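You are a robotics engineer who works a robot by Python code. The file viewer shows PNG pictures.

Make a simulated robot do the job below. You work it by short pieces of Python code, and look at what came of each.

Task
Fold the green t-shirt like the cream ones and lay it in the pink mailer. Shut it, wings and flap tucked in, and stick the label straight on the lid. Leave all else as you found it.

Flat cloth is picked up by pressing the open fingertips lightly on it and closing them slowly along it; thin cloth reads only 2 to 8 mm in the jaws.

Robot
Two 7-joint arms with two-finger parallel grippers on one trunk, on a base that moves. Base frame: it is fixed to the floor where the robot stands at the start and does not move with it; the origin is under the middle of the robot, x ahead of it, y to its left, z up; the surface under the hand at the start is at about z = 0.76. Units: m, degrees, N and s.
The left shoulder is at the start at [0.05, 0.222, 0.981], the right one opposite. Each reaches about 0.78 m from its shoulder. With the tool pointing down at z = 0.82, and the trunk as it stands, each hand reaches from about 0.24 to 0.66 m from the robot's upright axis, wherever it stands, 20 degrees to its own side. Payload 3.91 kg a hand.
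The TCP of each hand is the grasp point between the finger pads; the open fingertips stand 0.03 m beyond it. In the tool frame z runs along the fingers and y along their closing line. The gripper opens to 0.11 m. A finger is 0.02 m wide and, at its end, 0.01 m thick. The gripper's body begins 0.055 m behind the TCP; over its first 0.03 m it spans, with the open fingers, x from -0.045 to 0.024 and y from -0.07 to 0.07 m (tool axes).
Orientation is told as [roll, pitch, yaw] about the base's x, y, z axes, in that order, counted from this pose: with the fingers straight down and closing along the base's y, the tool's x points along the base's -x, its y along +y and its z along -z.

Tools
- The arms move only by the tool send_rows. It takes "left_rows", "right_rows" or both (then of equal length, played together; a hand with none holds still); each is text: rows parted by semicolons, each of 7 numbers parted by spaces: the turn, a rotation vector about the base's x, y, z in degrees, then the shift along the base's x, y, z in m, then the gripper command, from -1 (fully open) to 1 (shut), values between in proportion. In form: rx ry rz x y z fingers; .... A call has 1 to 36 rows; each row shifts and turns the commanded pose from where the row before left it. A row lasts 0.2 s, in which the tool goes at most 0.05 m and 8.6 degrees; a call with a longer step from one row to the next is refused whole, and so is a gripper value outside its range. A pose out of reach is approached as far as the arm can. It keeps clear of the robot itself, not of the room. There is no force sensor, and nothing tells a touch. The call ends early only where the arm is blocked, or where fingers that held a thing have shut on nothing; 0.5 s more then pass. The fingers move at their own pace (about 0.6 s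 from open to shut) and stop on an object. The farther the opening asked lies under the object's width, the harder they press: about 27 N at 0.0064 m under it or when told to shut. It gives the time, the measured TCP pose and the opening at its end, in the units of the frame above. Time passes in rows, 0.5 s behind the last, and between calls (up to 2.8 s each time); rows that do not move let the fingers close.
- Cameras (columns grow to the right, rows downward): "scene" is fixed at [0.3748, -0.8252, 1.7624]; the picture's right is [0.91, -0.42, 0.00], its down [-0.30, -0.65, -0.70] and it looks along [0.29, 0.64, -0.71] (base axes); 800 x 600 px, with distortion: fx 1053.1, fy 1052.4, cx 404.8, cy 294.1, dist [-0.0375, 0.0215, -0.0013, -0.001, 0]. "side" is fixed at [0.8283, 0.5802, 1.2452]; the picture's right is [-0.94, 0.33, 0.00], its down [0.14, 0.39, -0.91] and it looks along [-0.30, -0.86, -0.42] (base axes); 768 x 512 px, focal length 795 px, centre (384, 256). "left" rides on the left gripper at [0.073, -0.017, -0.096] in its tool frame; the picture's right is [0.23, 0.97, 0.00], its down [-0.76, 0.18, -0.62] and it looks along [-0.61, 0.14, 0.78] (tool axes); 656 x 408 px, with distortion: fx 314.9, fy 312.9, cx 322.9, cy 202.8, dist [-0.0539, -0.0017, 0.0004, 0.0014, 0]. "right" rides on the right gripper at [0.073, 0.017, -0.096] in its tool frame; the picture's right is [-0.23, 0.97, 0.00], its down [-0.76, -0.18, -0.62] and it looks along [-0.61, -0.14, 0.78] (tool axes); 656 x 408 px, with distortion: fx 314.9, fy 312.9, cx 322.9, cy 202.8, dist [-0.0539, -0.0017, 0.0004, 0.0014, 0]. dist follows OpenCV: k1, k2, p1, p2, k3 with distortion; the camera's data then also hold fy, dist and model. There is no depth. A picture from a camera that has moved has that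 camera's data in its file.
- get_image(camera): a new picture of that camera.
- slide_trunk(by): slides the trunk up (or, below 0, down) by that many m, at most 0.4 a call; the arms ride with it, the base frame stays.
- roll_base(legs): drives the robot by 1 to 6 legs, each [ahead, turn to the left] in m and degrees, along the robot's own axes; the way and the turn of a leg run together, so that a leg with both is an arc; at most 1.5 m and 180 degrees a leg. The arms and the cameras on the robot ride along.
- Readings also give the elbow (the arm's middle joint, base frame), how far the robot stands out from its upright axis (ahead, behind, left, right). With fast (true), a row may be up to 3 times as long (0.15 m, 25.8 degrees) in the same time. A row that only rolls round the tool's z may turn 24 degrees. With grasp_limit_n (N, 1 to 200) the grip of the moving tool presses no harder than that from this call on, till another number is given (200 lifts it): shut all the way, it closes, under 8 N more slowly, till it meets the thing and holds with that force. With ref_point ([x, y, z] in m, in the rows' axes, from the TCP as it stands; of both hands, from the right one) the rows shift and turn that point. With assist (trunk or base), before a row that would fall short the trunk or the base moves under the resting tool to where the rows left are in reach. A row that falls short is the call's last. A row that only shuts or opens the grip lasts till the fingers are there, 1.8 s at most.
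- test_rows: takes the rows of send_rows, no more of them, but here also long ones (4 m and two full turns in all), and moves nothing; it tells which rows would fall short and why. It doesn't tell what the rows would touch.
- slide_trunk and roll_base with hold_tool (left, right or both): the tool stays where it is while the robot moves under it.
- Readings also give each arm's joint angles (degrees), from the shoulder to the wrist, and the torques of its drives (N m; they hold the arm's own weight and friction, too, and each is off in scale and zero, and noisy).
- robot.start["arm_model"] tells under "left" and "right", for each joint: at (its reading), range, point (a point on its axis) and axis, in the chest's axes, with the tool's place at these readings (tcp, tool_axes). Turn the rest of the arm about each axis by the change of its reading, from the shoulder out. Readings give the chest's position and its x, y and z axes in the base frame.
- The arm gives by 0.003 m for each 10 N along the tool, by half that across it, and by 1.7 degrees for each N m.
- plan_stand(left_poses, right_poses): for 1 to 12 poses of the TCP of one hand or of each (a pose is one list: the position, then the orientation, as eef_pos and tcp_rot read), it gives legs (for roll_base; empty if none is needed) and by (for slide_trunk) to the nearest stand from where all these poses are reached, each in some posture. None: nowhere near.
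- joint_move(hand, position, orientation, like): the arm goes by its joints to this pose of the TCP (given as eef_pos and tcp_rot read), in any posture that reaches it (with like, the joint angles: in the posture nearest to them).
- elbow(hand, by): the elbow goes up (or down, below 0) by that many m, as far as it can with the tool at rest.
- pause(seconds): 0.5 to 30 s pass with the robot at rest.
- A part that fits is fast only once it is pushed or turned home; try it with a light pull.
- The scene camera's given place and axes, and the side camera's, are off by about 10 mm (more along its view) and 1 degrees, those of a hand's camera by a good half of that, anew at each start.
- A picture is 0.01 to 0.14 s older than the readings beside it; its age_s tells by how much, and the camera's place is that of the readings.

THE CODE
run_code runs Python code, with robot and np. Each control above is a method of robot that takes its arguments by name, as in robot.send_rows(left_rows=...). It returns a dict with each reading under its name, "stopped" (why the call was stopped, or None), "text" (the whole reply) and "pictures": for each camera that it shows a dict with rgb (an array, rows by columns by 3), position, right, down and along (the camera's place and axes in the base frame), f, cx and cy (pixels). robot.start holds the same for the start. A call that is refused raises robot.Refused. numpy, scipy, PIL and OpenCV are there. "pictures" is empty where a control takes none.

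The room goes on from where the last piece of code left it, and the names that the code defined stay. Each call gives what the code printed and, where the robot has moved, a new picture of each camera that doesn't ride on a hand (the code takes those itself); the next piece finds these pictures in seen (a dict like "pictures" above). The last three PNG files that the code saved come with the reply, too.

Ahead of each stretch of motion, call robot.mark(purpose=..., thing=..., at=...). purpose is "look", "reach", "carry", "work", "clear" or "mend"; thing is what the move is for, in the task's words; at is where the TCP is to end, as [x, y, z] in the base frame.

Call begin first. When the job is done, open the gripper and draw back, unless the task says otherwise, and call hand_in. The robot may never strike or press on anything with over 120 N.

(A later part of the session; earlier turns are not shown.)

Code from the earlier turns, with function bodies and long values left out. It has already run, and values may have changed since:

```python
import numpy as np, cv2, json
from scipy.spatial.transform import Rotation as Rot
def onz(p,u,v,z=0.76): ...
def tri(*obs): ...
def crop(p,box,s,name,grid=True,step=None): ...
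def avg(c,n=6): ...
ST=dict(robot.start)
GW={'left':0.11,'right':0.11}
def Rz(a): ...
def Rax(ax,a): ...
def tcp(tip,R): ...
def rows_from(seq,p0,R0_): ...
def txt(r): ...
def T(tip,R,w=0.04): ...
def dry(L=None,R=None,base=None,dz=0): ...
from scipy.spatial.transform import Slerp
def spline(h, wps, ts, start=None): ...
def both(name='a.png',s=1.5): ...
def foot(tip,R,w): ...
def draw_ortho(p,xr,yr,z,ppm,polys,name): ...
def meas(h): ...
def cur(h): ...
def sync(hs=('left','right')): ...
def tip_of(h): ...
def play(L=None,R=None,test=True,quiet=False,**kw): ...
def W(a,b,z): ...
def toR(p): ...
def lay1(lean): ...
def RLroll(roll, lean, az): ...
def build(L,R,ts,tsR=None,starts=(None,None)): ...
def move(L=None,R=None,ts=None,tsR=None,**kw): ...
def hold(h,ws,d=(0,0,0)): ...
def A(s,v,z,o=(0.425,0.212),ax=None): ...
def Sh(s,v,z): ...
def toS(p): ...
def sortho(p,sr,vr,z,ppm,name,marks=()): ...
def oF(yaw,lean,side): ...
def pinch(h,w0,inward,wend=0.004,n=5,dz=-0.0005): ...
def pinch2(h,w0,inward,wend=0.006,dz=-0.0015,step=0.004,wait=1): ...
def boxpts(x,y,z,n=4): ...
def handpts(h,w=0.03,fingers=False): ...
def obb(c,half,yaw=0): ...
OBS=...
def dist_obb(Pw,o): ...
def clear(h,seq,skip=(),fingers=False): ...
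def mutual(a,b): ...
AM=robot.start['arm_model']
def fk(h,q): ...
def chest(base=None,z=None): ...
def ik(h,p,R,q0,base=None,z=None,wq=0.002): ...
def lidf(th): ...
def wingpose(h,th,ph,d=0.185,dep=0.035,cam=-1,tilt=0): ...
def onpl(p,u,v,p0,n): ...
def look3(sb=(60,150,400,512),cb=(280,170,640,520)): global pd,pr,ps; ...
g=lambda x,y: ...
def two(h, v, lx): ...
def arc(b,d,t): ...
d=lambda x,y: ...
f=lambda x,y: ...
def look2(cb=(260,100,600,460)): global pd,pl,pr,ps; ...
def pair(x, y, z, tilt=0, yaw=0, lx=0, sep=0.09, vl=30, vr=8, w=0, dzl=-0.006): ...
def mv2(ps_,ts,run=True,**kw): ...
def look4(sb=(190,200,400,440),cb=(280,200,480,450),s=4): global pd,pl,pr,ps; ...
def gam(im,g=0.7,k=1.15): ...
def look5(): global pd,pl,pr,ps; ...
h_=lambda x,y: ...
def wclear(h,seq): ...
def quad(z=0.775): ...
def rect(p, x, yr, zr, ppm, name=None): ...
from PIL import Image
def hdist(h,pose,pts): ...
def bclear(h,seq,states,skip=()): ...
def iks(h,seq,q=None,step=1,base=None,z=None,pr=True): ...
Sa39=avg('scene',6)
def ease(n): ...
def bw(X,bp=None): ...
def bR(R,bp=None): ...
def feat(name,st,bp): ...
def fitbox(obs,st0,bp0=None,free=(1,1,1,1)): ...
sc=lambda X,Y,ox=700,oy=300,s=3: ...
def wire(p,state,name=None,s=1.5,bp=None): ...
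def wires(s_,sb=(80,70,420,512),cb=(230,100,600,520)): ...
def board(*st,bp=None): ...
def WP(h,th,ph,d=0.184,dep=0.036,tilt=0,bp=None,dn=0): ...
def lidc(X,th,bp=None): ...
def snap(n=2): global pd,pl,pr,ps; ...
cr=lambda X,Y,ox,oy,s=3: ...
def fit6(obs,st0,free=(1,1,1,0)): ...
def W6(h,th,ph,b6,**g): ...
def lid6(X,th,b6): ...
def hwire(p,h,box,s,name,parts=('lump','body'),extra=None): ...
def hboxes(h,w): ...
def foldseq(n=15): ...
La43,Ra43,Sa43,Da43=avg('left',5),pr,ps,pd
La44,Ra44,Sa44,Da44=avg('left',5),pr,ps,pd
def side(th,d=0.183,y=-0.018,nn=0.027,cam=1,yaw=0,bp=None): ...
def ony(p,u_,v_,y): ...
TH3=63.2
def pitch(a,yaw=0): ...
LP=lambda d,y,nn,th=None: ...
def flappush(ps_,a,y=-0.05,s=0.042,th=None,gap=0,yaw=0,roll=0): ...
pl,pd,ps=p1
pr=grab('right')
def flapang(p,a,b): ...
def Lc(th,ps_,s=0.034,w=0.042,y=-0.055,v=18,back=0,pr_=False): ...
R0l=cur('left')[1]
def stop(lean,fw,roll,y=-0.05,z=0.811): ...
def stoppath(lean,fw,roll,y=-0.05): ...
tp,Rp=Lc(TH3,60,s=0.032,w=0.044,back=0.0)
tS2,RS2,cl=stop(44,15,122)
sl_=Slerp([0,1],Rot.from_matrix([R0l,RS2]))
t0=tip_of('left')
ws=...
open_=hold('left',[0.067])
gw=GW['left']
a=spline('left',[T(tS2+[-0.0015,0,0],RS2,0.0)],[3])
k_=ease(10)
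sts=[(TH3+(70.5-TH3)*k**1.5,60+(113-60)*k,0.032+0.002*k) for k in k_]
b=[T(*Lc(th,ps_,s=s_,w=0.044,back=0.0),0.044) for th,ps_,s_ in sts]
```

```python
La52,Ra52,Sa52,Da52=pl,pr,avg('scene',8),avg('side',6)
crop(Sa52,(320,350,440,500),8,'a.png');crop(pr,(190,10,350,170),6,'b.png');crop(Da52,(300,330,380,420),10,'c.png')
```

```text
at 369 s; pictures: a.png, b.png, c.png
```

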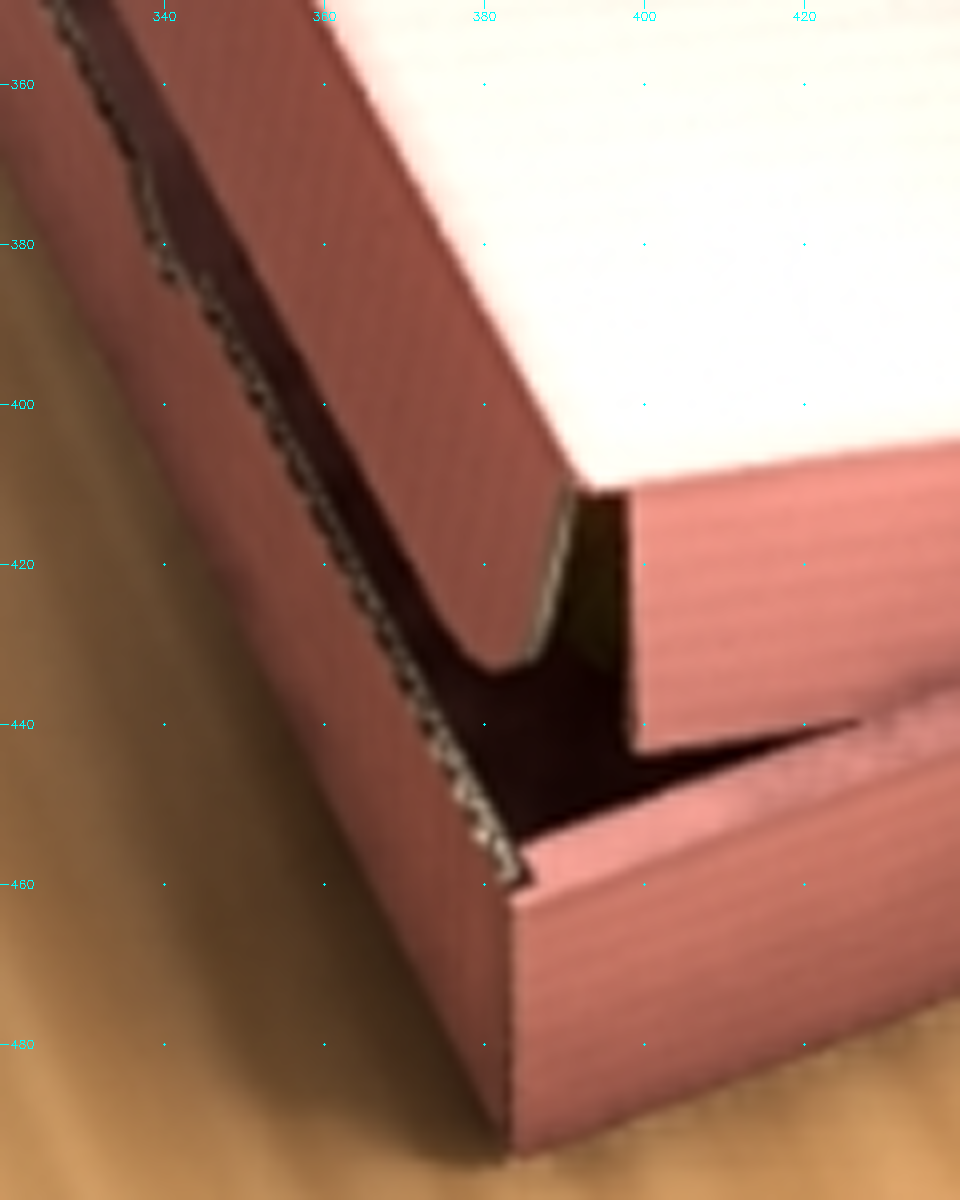

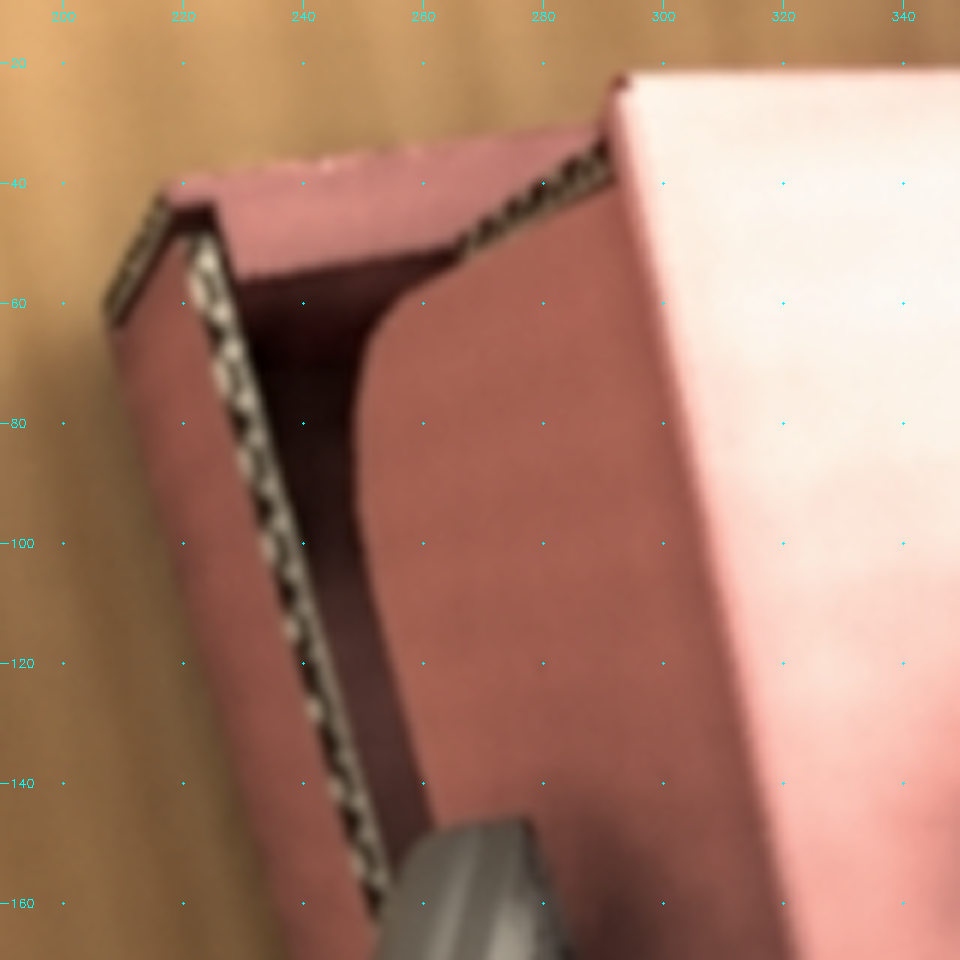

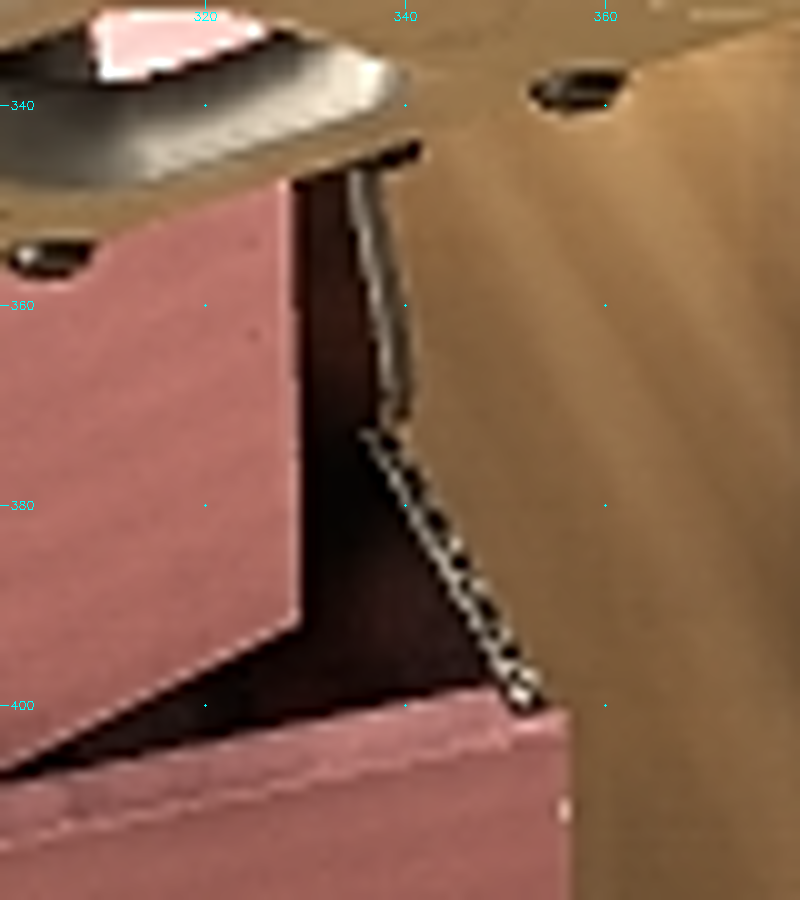

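```python
A=ony(Da52,*cr(363,175,300,330,10),-0.008);B=ony(Da52,*cr(397,370,300,330,10),-0.008);print('side: flap dir',np.degrees(np.arctan2(-(B-A)[0],(B-A)[2]))%360,A,B)
A=ony(Da52,*cr(290,185,300,330,10),-0.003);B=ony(Da52,*cr(299,620,300,330,10),0.002);print('wing edge dir',np.degrees(np.arctan2(-(B-A)[0],(B-A)[2]))%360,A,B)
A=ony(Sa52,*cr(568,490,320,350,8),-0.226);B=ony(Sa52,*cr(540,628,320,350,8),-0.226);print('scene: flap dir',np.degrees(np.arctan2(-(B-A)[0],(B-A)[2]))%360,A,B)
A=ony(Ra52,*cr(612,185,190,10,6),-0.008);B=ony(Ra52,*cr(425,285,190,10,6),-0.009);print('right: flap dir',np.degrees(np.arctan2(-(B-A)[0],(B-A)[2]))%360,A,B)
obs=[(Sa52,'FRt',*cr(510,905,320,350,8)),(Sa52,'FRb',*cr(512,1160,320,350,8)),(Sa52,'wrc',*cr(637,752,320,350,8)),(Sa52,'fcr',*cr(574,482,320,350,8)),(Sa52,'BRt',*cr(845,738,230,100,2.5)),(Sa52,'BRb',*cr(826,822,230,100,2.5)),(Da52,'FLt',*cr(568,715,300,330,10)),(Da52,'wlc',*cr(299,622,300,330,10)),(Da52,'FLb',*cr(792,772,40,150,2.5))]
bp_,S=fitbox(obs,(71,87,88,100),free=(1,0,0,0))
for p,wall,tipe,nm in((Ra52,cr(320,610,190,10,6),cr(385,640,190,10,6),'right'),(Sa52,cr(400,615,320,350,8),cr(425,600,320,350,8),'scene')):
    Wp=onz(p,*wall,0.8245)
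    for zt in(0.836,0.839,0.842): print(nm,'tip z',zt,'tip minus wall x mm',round((onz(p,*tipe,zt)[0]-Wp[0])*1000,1),end=' | ')
    print(Wp)
```

```text
side: flap dir 172.40176784464856 [ 0.6503 -0.008   0.8731] [ 0.6475 -0.008   0.8519]
wing edge dir 182.20478293899313 [ 0.6586 -0.003   0.8766] [0.6602 0.002  0.8341]
scene: flap dir 172.40597952349447 [ 0.6507 -0.226   0.8854] [ 0.647  -0.226   0.8572]
right: flap dir 163.12714834595948 [ 0.6513 -0.008   0.8872] [ 0.6446 -0.009   0.865 ]
FRt [ 0.6 -0.6]; FRb [0.1 0.2]; wrc [-0.6  0.6]; fcr [-1.8 -1.4]; BRt [0.4 0. ]; BRb [ 0.7 -0.1]; FLt [-0.  -0.2]; wlc [-0.2  0.1]; FLb [ 0.3 -1.1]; 
BP [ 9.68 -0.08 -0.45] state [ 72.6  87.   88.  100. ]
right tip z 0.836 tip minus wall x mm 2.5 | right tip z 0.839 tip minus wall x mm 1.8 | right tip z 0.842 tip minus wall x mm 1.2 | [ 0.6392 -0.0298  0.8245]
scene tip z 0.836 tip minus wall x mm 0.8 | scene tip z 0.839 tip minus wall x mm -0.0 | scene tip z 0.842 tip minus wall x mm -0.9 | [ 0.6402 -0.1947  0.8245]
at 369 s; pictures: none, as the robot has not moved
```

```python
BP=bp_.copy();p0,Q0=cur('right')
b=[(p0+np.array(d),Q0,0.044) for d in((0.002,0,-0.0005),(0.0038,0,-0.003),(0.0034,0,-0.009),(0.0026,0,-0.016),(0.0015,0,-0.0225),(0.001,0,-0.026))]
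robot.mark(purpose='work',thing="pink mailer's flap",at=[float(x) for x in b[-1][0]])
o=play(None,b);print('left',tip_of('left'))
snap();La53,Ra53,Sa53,Da53=pl,pr,ps,pd
crop(ps,(280,250,580,500),4,'a.png');Image.fromarray(cv2.resize(pr['rgb'],None,fx=2,fy=2,interpolation=cv2.INTER_CUBIC)).save('b.png')
```

```text
right tip [ 0.6653 -0.0542  0.8522] err mm [-1.6 -0.1  1. ] deg [ 0.2 -0.3  0.3] w 0.0456 q [51.9, 37.8, -57.7, 113.5, -124.9, 73.2, -45.2]
t 370.2 stopped None chest z 1.1011
left [ 0.8783 -0.0482  0.8121]
at 370 s; pictures: scene, side, a.png, b.png
```

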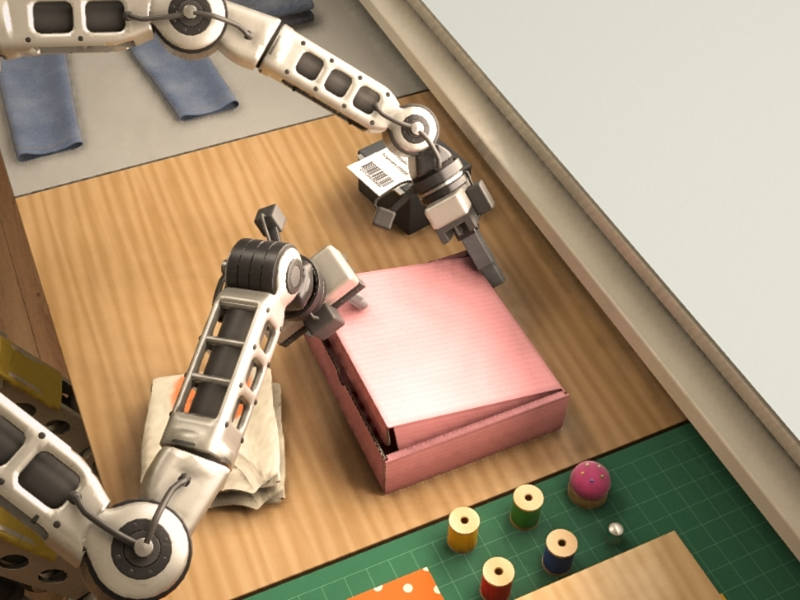

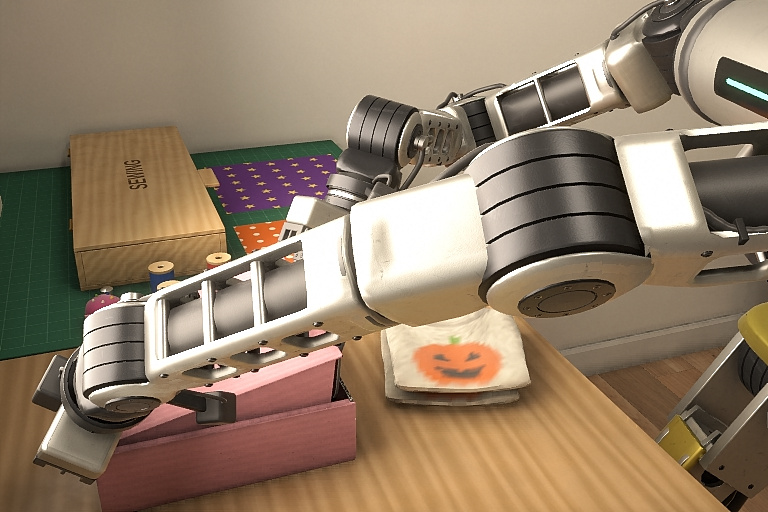

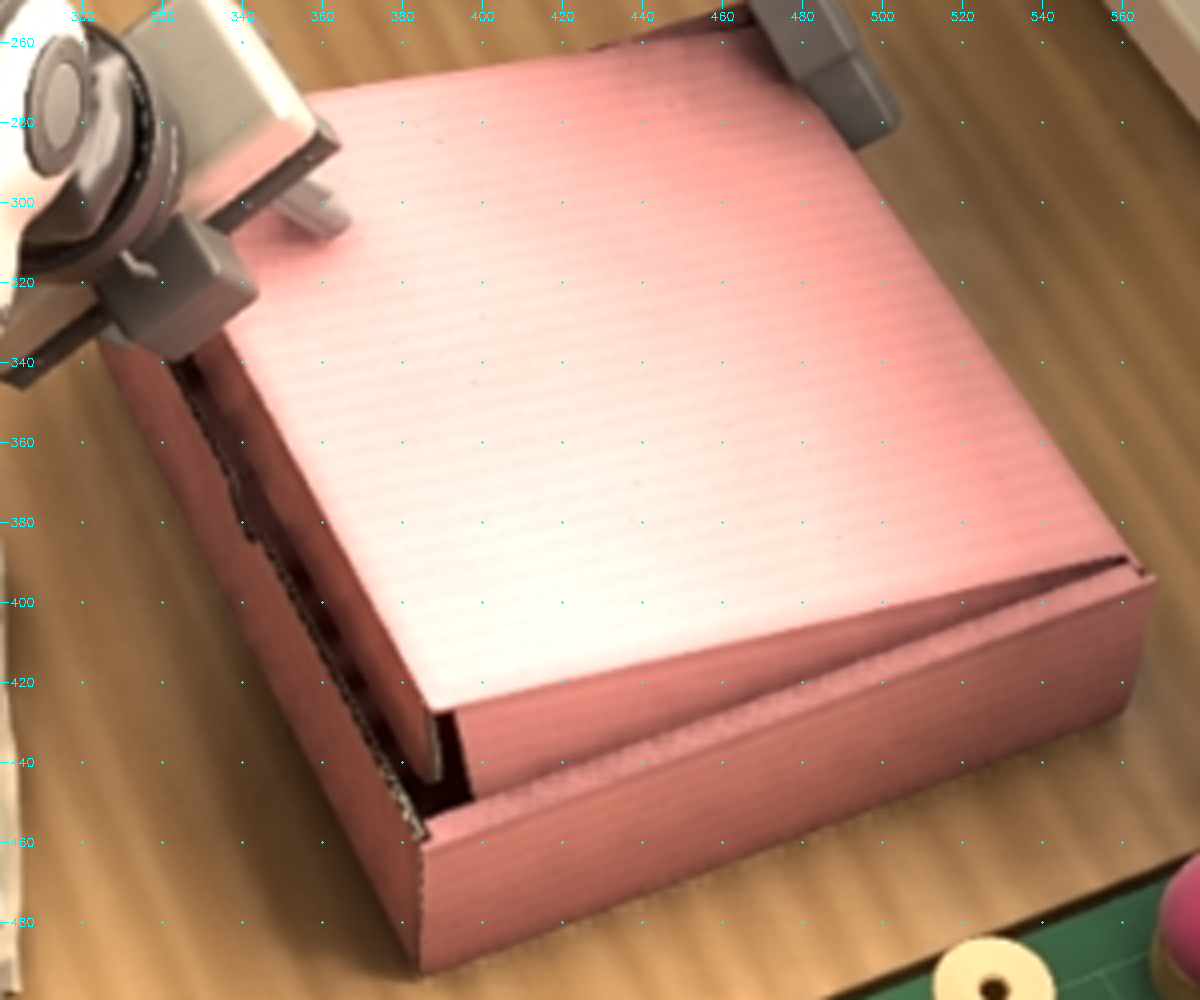

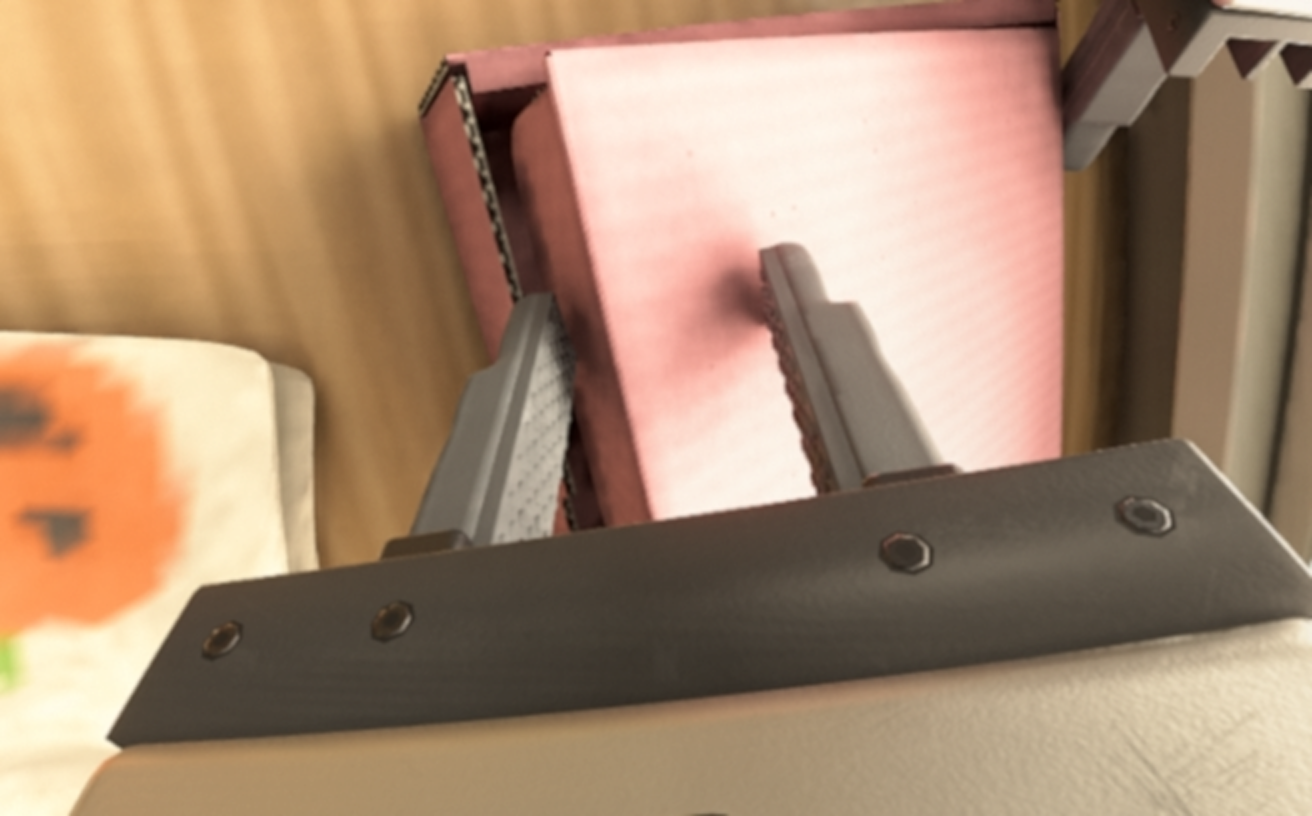

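```python
p0,Q0=cur('right');cdir=Q0[:,1]*np.sign(Q0[0,1]);tip0=p0+0.03*Q0[:,2];sg=np.sign(Q0[0,1])
Aloc=lambda w:np.array([-0.009,sg*w/2,0.0])
A0=tip0+Q0@Aloc(0.044);print('A',A0,'lid top there',0.826+(0.861-A0[0])*np.tan(np.radians(10)))
def onA(A,da,w):
    Q=Rax([0,1,0],da)@Q0;return T(np.array(A)-Q@Aloc(w),Q,w)
print(onA(A0,10,0.044)[1][:,2],Q0[:,2])
b=[onA(A0+[-0.001,0,-0.001],3,0.054),onA(A0+[-0.002,0,-0.002],7,0.064),onA(A0+[-0.0025,0,-0.004],11,0.066),onA(A0+[-0.003,0,-0.011],14,0.066),onA(A0+[-0.004,0,-0.021],16,0.066),onA(A0+[-0.0045,0,-0.030],17,0.066)]
Af=A0+[-0.0048,0,0];Af[2]=0.8232;b+=[onA(Af,17,0.066)]
yy,zz=np.meshgrid(np.arange(-0.1,0,0.002),np.arange(0.78,0.8247,0.0015));FRONT=np.vstack([bw(np.stack([np.full(yy.size,x),yy.ravel(),zz.ravel()],1)) for x in(0.627,0.630)])
print([round(min(hdist('right',s,FRONT).values()),4) for s in b]);clear('right',b,skip=('lid','box'),fingers=True)
robot.mark(purpose='work',thing="pink mailer's lid",at=[float(x) for x in b[-1][0]])
o=play(None,b);print('left',tip_of('left'))
snap();La54,Ra54,Sa54,Da54=pl,pr,ps,pd
crop(ps,(280,250,580,500),4,'a.png');Image.fromarray(cv2.resize(pr['rgb'],None,fx=2,fy=2,interpolation=cv2.INTER_CUBIC)).save('b.png');crop(pd,(200,340,380,480),6,'c.png')
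```

```text
A [ 0.6872 -0.0629  0.8595] lid top there 0.8566377131942554
[ 0.3224  0.3098 -0.8945] [ 0.4728  0.3098 -0.8249]
[0.0088, 0.0139, 0.018, 0.0176, 0.0179, 0.0186, 0.0189]
right {'table': (0.045, 6), 'printer': (0.222, 5), 'label': (0.21, 5), 'stack': (0.03, 6)}
right tip [ 0.65   -0.0544  0.8199] err mm [ 0.3 -0.2  1.3] deg [ 0.2 -0.1 -0.1] w 0.067 q [54.9, 32.9, -59.3, 102.4, -112.7, 82.6, -47.2]
t 371.9 stopped None chest z 1.1011
left [ 0.8763 -0.0492  0.8114]
at 372 s; pictures: scene, side, a.png, b.png, c.png
```

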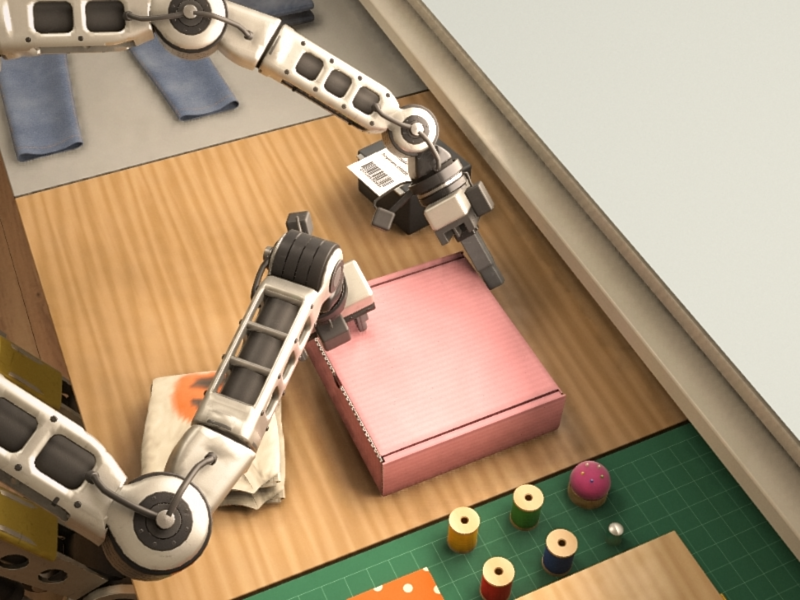

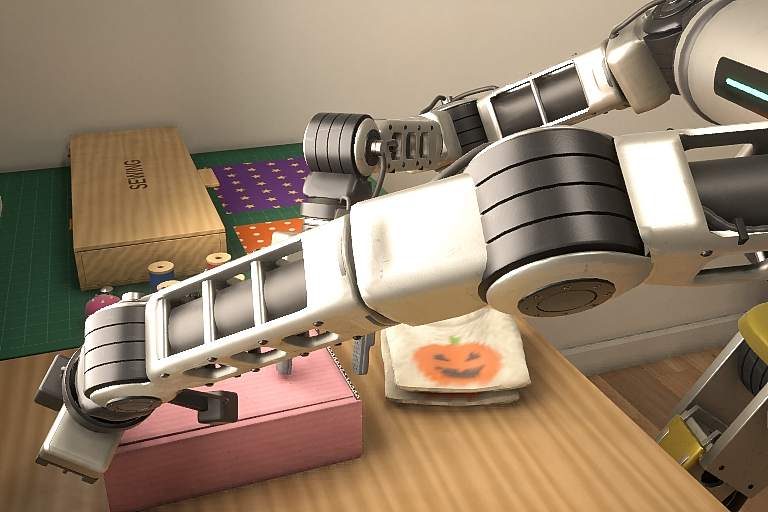

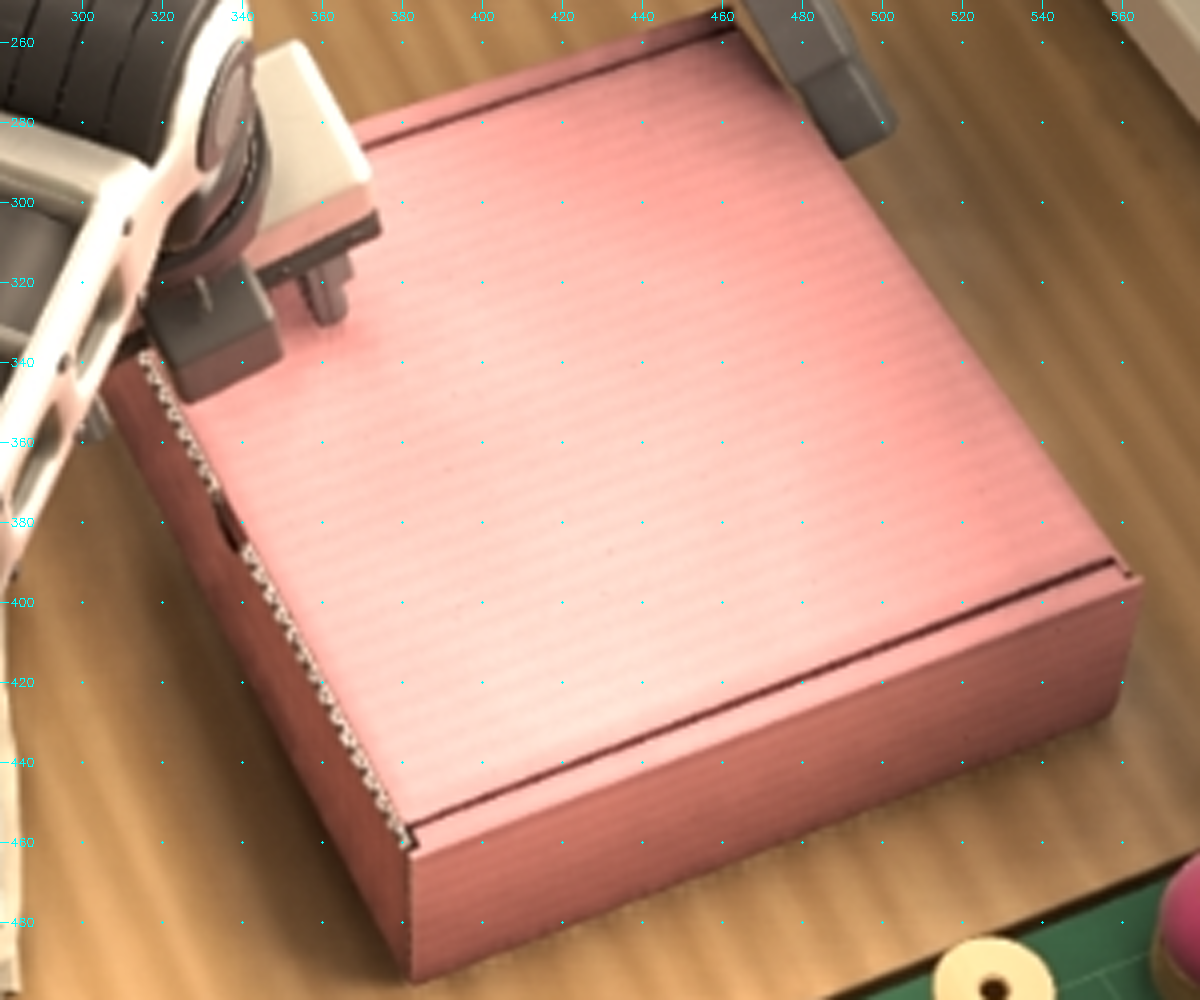

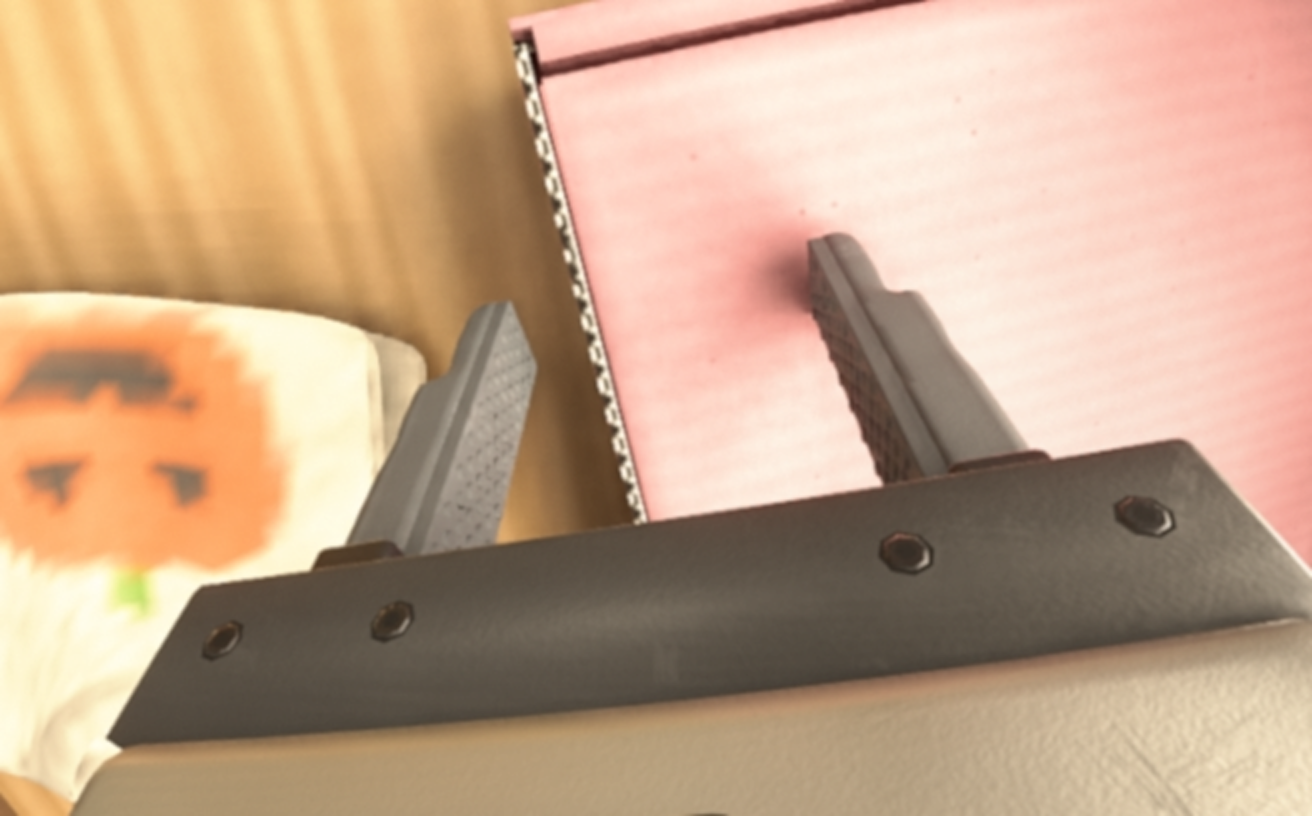

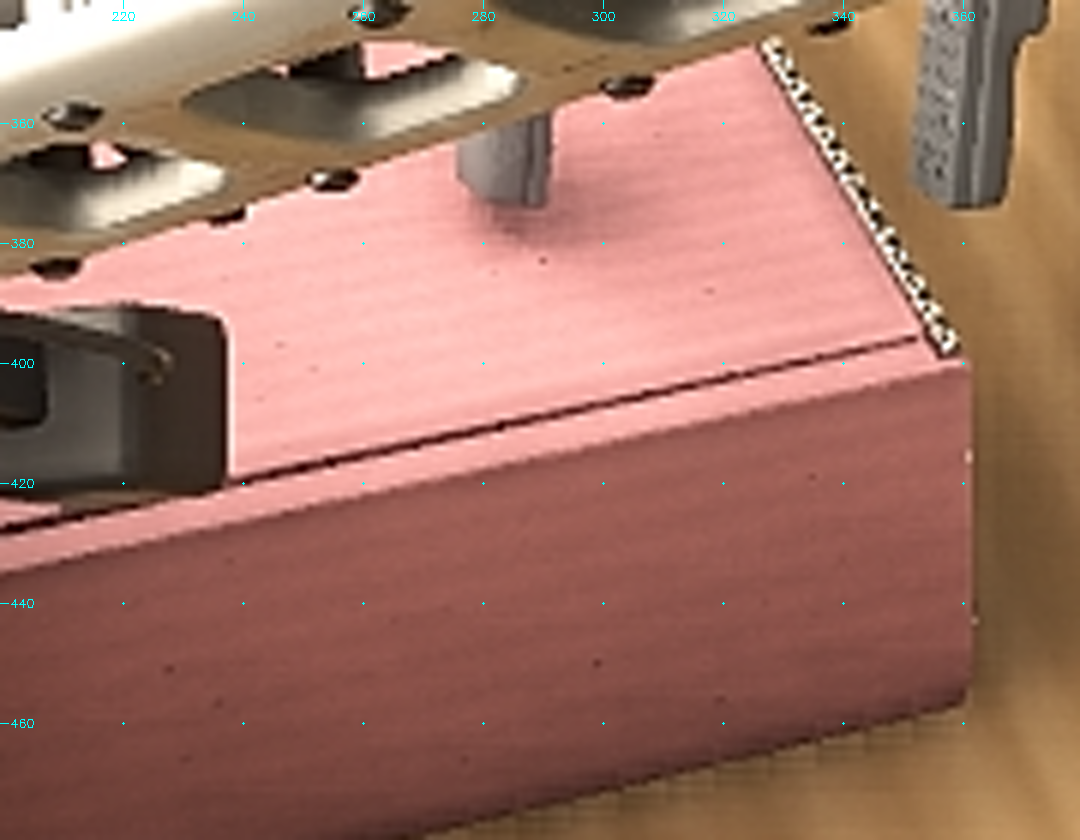

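```python
crop(La43,(410,40,600,190),6,'a.png');crop(La44,(410,30,610,180),6,'b.png');crop(Sa39,(335,110,480,240),8,'c.png')
print(La43['position'],La44['position'])
```

```text
[ 0.5991 -0.0341  1.0004] [ 0.5466 -0.0338  0.8492]
at 372 s; pictures: a.png, b.png, c.png
```

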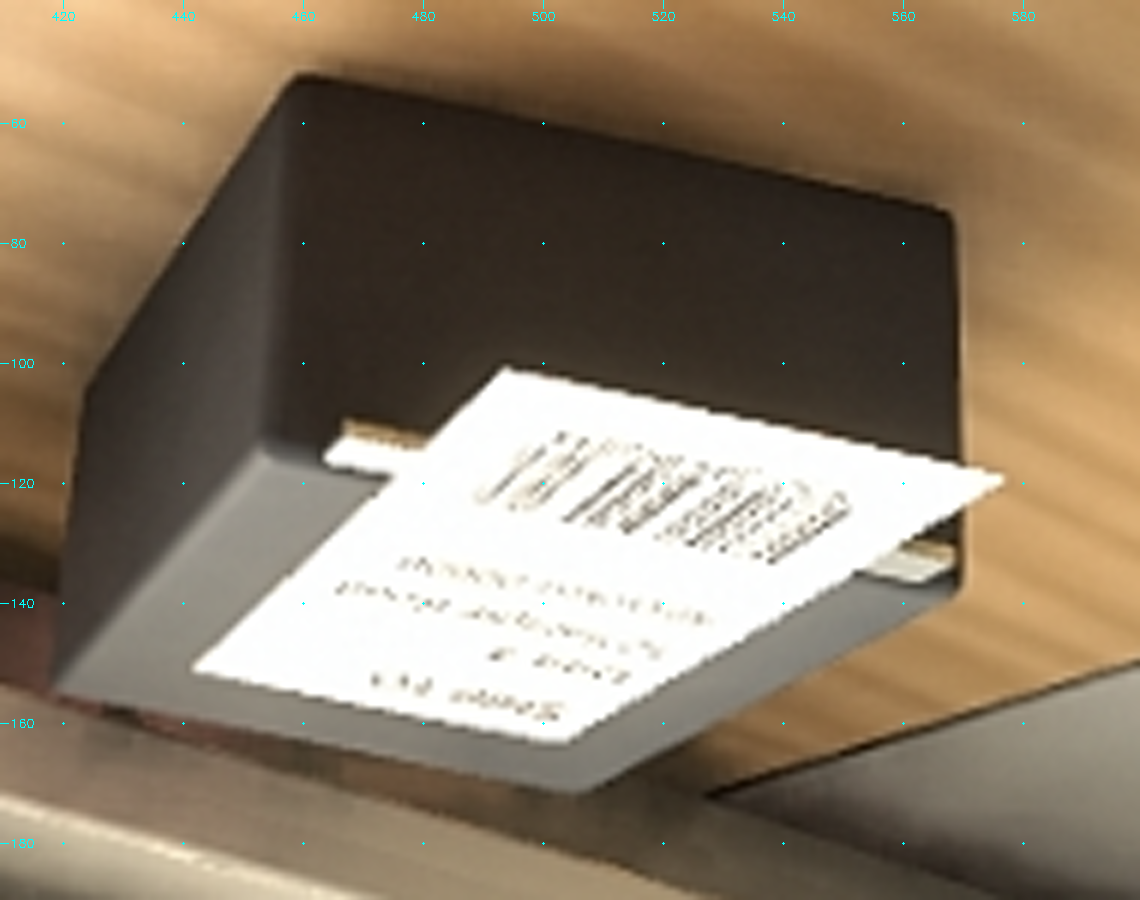

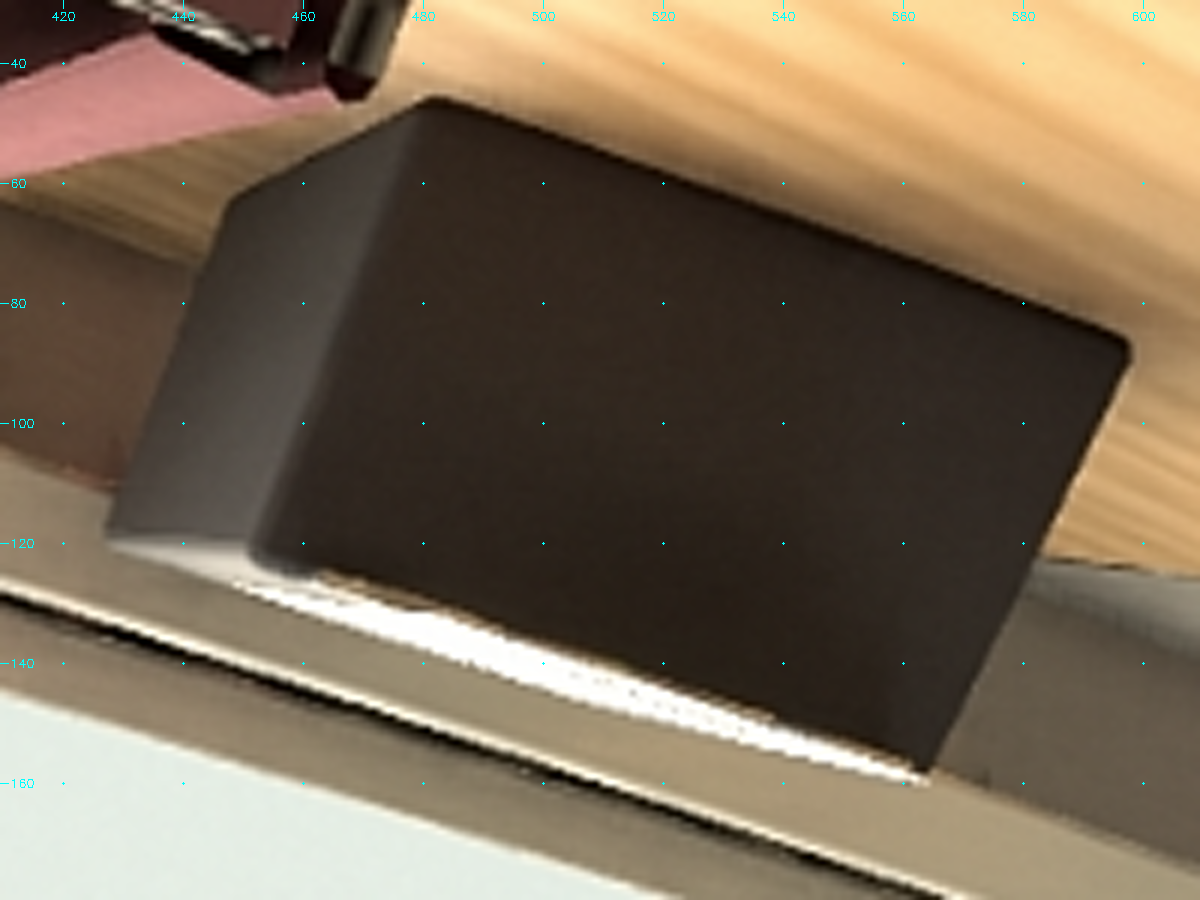

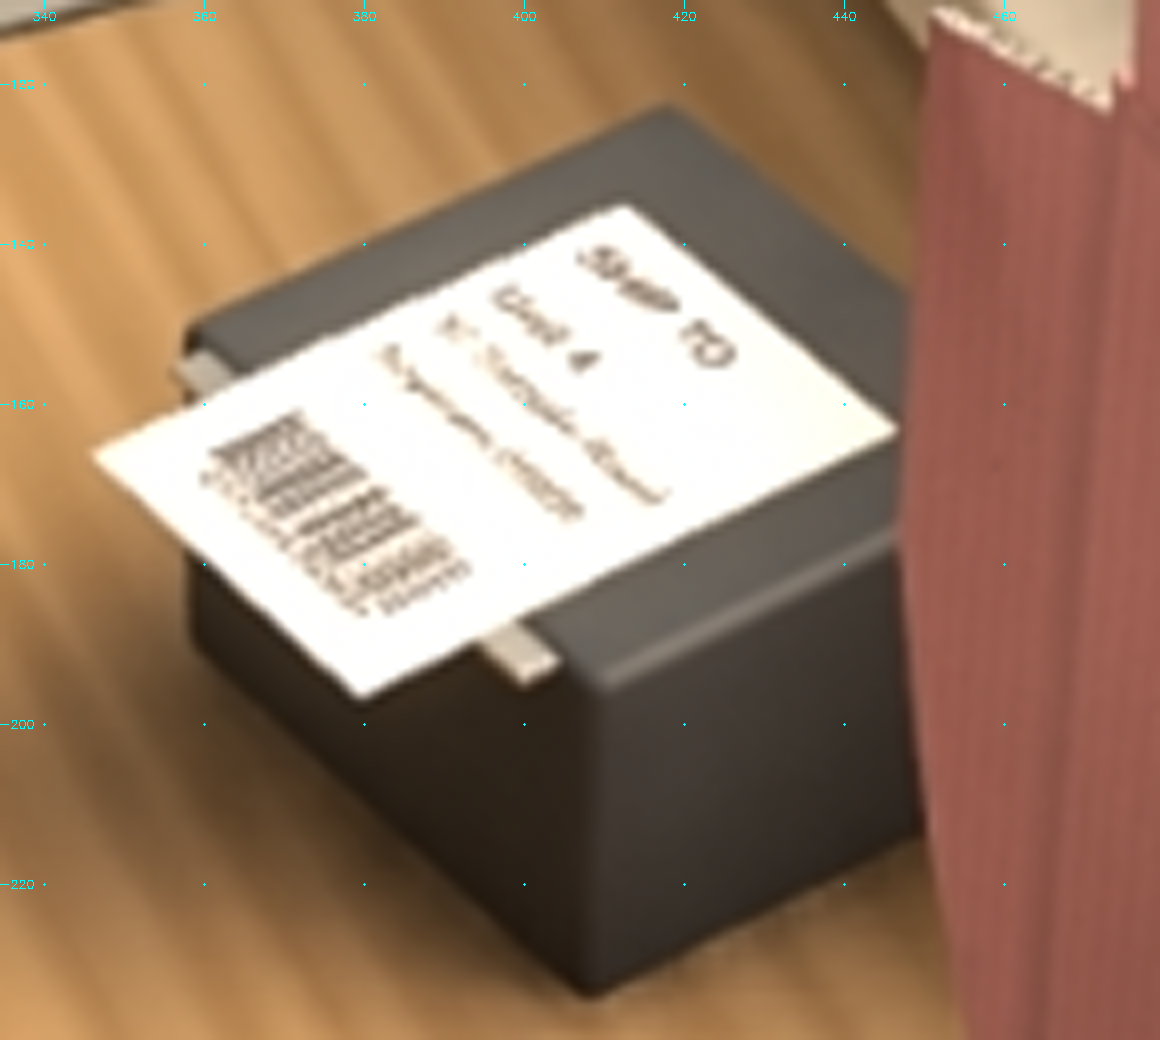

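```python
a43=lambda X,Y:(La43,*cr(X,Y,410,40,6));a44=lambda X,Y:(La44,*cr(X,Y,410,30,6));s39=lambda X,Y:(Sa39,*cr(X,Y,335,110,8))
LB={}
for nm,ob in(('nearR',[a43(506,368),s39(361,698)]),('nearL',[a43(1005,479),s39(92,455),a44(928,781)]),('farR',[a43(192,667),s39(897,430),a44(232,584)]),('farL',[a43(566,743),s39(624,204)]),
 ('bar front R',[a43(345,438),s39(524,682)]),('bar back R',[a43(324,459),s39(558,660)]),('bar front L',[a43(953,562),s39(172,368)]),('pr bottom NR',[a43(298,72),s39(592,1000),a44(430,95)]),('pr bottom NL',[a43(953,208),s39(186,640),a44(1134,345)])):
    r=tri(*ob);LB[nm]=r[0] if isinstance(r,tuple) else r;print(nm,r)
nR,nL,fR,fL=[LB[k] for k in('nearR','nearL','farR','farL')]
print('width',np.linalg.norm(nR-nL),np.linalg.norm(fR-fL),'len',np.linalg.norm(nR-fR),np.linalg.norm(nL-fL))
ang=lambda v:np.degrees(np.arctan2(v[1],v[0]))
print('yaw',ang(fR-nR),ang(fL-nL),ang(nL-nR)-90,ang(fL-fR)-90)
ax=np.array([np.cos(np.radians(13)),np.sin(np.radians(13)),0]);print('overhang to bar',(LB['bar front R']-nR)@ax,(LB['bar front L']-nL)@ax,'to body',(LB['pr bottom NR']-nR)@ax)
```

```text
nearR (array([0.7966, 0.1338, 0.837 ]), [0.0009, 0.0009])
nearL (array([0.7802, 0.2072, 0.8373]), [0.0011, 0.0008, 0.0007])
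farR (array([0.9082, 0.1604, 0.8368]), [0.0005, 0.0009, 0.0011])
farL (array([0.8906, 0.2331, 0.8381]), [0.0007, 0.0007])
bar front R (array([0.8234, 0.1278, 0.8366]), [0.0014, 0.0014])
bar back R (array([0.8307, 0.13  , 0.8365]), [0.0009, 0.0009])
bar front L (array([0.7998, 0.2209, 0.8393]), [0.0002, 0.0002])
pr bottom NR (array([0.8355, 0.1231, 0.7632]), [0.0009, 0.0012, 0.0003])
pr bottom NL (array([0.8071, 0.2332, 0.7655]), [0.0009, 0.0006, 0.0004])
width 0.07527002172731595 0.0747528389702073 len 0.11468927448601372 0.11335522278366224
yaw 13.43380588584819 13.170933304805677 12.578714005179378 13.598346313415036
overhang to bar 0.024699582165399317 0.022100754950739713 to body 0.03547334901441348
at 372 s; pictures: none, as the robot has not moved
```

```python
YAWL=13.2;axl=np.array([np.cos(np.radians(YAWL)),np.sin(np.radians(YAWL)),0]);NC=(nR+nL)/2;NC[2]=0.837;OV=0.017
def flat(yaw,pit=0,cam=1):
    z=np.array([np.cos(np.radians(pit)),0,-np.sin(np.radians(pit))]);x=np.array([0,cam*1.,0]);return Rz(yaw)@np.stack([x,np.cross(z,x),z],1)
def allik(h,p,R,n=40,seed=0,base=None,z=None):
    rs=np.random.RandomState(seed);rg=np.array(AM[h]['range']);out=[]
    for i in range(n):
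        q,e,pts=ik(h,p,R,rs.uniform(rg[:,0],rg[:,1]),base,z,wq=0.0005)
        if e<0.5: out.append((q,pts[3],np.minimum(q-rg[:,0],rg[:,1]-q).min()))
    return out
print('now',ST['left_joint angles'],ST['right_joint angles'])
for h in('right','left'):
    for cam in(1,-1):
        for nm,tip,R in(('pick',NC+axl*OV,flat(YAWL,0,cam)),('place',np.array([0.695,-0.117,0.845]),flat(0,12,cam))):
            s=[x for x in allik(h,tcp(tip,R),R,n=24) if x[1][2]>0.87];s.sort(key=lambda x:-x[2]);print(h,cam,nm)
            for x in s[:3]: print('    ',np.round(x[0]),np.round(x[1],2),round(x[2]))
```

```text
now [90.2, 2.4, -139.3, 38.3, 1.0, 29.5, 156.2] [54.9, 32.9, -59.3, 102.4, -112.7, 82.6, -47.2]
right 1 pick
     [ 36.  -9. -69.  63. 116.  37.   6.] [ 0.4  -0.09  0.87] 14
     [  44.   -7.  -80.   63.  -56.  -44. -168.] [ 0.42 -0.11  0.89] 4
     [  42.   -8.  -77.   63.  -58.  -42. -170.] [ 0.42 -0.1   0.89] 2
right 1 place
     [  93.   30. -142.  117.  -22.  -76. -136.] [ 0.44 -0.31  1.1 ] 5
     [ 29.  43. -63. 117. -30. -51. 170.] [ 0.28 -0.33  0.91] 2
     [  55.   47.  -94.  117.  -30.  -60. -170.] [ 0.34 -0.35  0.97] 2
right -1 pick
     [ 50.  -7. -91.  63. -49. -50.  17.] [ 0.44 -0.11  0.91] 16
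     [  57.   -8. -101.   63.  -41.  -55.   24.] [ 0.46 -0.11  0.94] 15
     [ 41.  -8. -76.  63. -59. -41.   9.] [ 0.41 -0.1   0.88] 15
right -1 place
     [  75.   43. -119.  117.  -28.  -68.   25.] [ 0.38 -0.35  1.03] 27
     [ 49.  47. -87. 117. -30. -58.   6.] [ 0.32 -0.35  0.96] 27
     [ 45.  47. -83. 117. -31. -57.   3.] [ 0.32 -0.35  0.95] 27
left 1 pick
     [ 44.  29. -82.  94. -41. -93.  12.] [0.53 0.4  0.91] 22
     [ 47.  29. -86.  94. -38. -95.  14.] [0.53 0.4  0.92] 20
     [  74.   22. -123.   94.  -10. -105.   38.] [0.6  0.35 1.01] 10
left 1 place
     [ 50. -16. -88.  67. -28. -96.   5.] [0.5  0.17 0.92] 7
     [ 45. -17. -82.  67. -36. -93.   0.] [0.48 0.17 0.9 ] 6
     [  59.  -17. -100.   67.  -13.  -99.   14.] [0.52 0.16 0.96] 6
left -1 pick
     [  81.   17. -133.   94.    0. -106. -133.] [0.61 0.33 1.04] 9
     [  42.   28.  -79.   94.  -43.  -92. -170.] [0.52 0.4  0.9 ] 2
     [  42.   28.  -79.   94.  -43.  -92. -170.] [0.52 0.4  0.9 ] 2
left -1 place
     [ 32. -20. -66.  67. 124.  84.  -9.] [0.43 0.17 0.87] 3
     [  73.  -21. -116.   67.   10. -100. -153.] [0.53 0.14 1.01] 2
     [ 30. -21. -64.  67. 122.  82. -10.] [0.42 0.17 0.87] 2
at 372 s; pictures: none, as the robot has not moved
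```

```python
OBS['printer']=(np.array([0.885,0.192,0.7985]),np.array([0.066,0.058,0.038]),Rz(13.5));OBS['label']=((nR+nL+fR+fL)/4,np.array([0.057,0.0375,0.001]),Rz(YAWL));OBS['box']=(np.array([0.7455,-0.117,0.793]),np.array([0.113,0.128,0.0325]),np.eye(3))
RP=flat(YAWL,0,1);R0l=cur('left')[1];print('turn',np.degrees(Rot.from_matrix(RP@R0l.T).magnitude()))
sl_=Slerp([0,1],Rot.from_matrix([R0l,RP]));pre=NC-axl*0.022
ws=[T(np.array([0.882,-0.02,0.86]),sl_(0.1).as_matrix(),0.0),T(np.array([0.80,0.07,0.89]),sl_(0.45).as_matrix(),0.01),T(np.array([0.745,0.145,0.862]),sl_(0.85).as_matrix(),0.025),T(pre,RP,0.026)]
a,_=build(ws,None,[3,9,15,19]);print(len(a));clear('left',a[1:],skip=('lid',),fingers=True);iks('left',a,step=3)
R0r=cur('right')[1];RW=pitch(20,0);sr_=Slerp([0,1],Rot.from_matrix([R0r,RW]));print('turn',np.degrees(Rot.from_matrix(RW@R0r.T).magnitude()))
wr=[T(tip_of('right')+[0,-0.003,0.032],R0r,0.06),T(np.array([0.70,-0.11,0.895]),sr_(0.5).as_matrix(),0.025),T(np.array([0.785,-0.125,0.905]),RW,0.0)]
_,b=build(None,wr,[3,9,15]);print(len(b));clear('right',b[1:],skip=('lid',),fingers=True);qq=iks('right',b,step=3);mutual(a,b)
iks('right',[T(np.array([x,-0.117,0.828]),RW,0) for x in(0.79,0.74,0.69)],q=qq[-1][0])
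n=max(len(a),len(b));a_=a+[a[-1]]*(n-len(a));b_=b+[b[-1]]*(n-len(b));dry(a_,b_)
```

```text
turn 119.4047617950204
20
left {'table': (0.006, 18), 'printer': (0.055, 18), 'label': (0.025, 18), 'box': (0.02, 0), 'stack': (0.094, 18)}
0 [  93.    2. -142.   41.   -0.   28.  158.] 0.0 elbow [0.6  0.25 1.1 ]
3 [ 106.    6. -145.   58.  -19.   22.  170.] 5.9 elbow [0.6  0.27 1.17]
6 [ 116.   15. -145.   78.  -37.   20.  170.] 39.7 elbow [0.59 0.32 1.21]
9 [ 123.   18. -145.   89.  -54.   26.  170.] 73.4 elbow [0.58 0.34 1.24]
12 [ 125.   20. -145.   97.  -71.   34.  170.] 104.2 elbow [0.57 0.35 1.25]
15 [ 124.   20. -145.  103.  -89.   39.  170.] 127.1 elbow [0.57 0.35 1.25]
18 [  65.   35.  -86.  111. -162.   96.  170.] 87.4 elbow [0.57 0.42 1.  ]
19 [  67.   35.  -89.  109. -162.   95.  170.] 89.5 elbow [0.58 0.41 1.  ]
turn 90.60284961903542
19
right {'table': (0.061, 0), 'printer': (0.221, 0), 'label': (0.21, 0), 'box': (0.012, 0), 'stack': (0.041, 0)}
0 [  55.   33.  -59.  102. -112.   83.  -47.] 0.0 elbow [ 0.39 -0.31  0.96]
3 [  58.   33.  -58.  103. -110.   86.  -46.] 0.0 elbow [ 0.4  -0.31  0.97]
6 [  60.   34.  -55.  103. -110.   88.  -37.] 0.0 elbow [ 0.4  -0.31  0.98]
9 [  61.   34.  -53.  101. -114.   90.  -19.] 0.0 elbow [ 0.4  -0.31  0.99]
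12 [  63.   30.  -52.   96. -119.   92.   -1.] 0.0 elbow [ 0.42 -0.3   0.99]
15 [  67.   22.  -52.   83. -126.   94.   17.] 0.0 elbow [ 0.45 -0.27  1.  ]
18 [  70.   16.  -52.   72. -130.   94.   27.] 0.0 elbow [ 0.47 -0.24  1.01]
hands apart 0.056 6
0 [  63.   15.  -55.   68. -134.   85.   27.] 0.0 elbow [ 0.46 -0.23  0.98]
1 [  58.   22.  -55.   85. -134.   90.   34.] 0.0 elbow [ 0.43 -0.27  0.96]
2 [  53.   29.  -54.  100. -134.   94.   40.] 0.0 elbow [ 0.4  -0.29  0.95]
left hand would fall short: row 4, 5, 6, 7, 8, 9, 10, 11, 12, 13, 14, 15, 16, 17, 18, 19 (row 4: joint 3, 7 at its end (1 is at the shoulder); short by 0.006 m and 2.0 degrees; another posture of the arm reaches the last pose; with assist the robot looks for a place from which the rows are in reach)
at 372 s; pictures: scene, side
```

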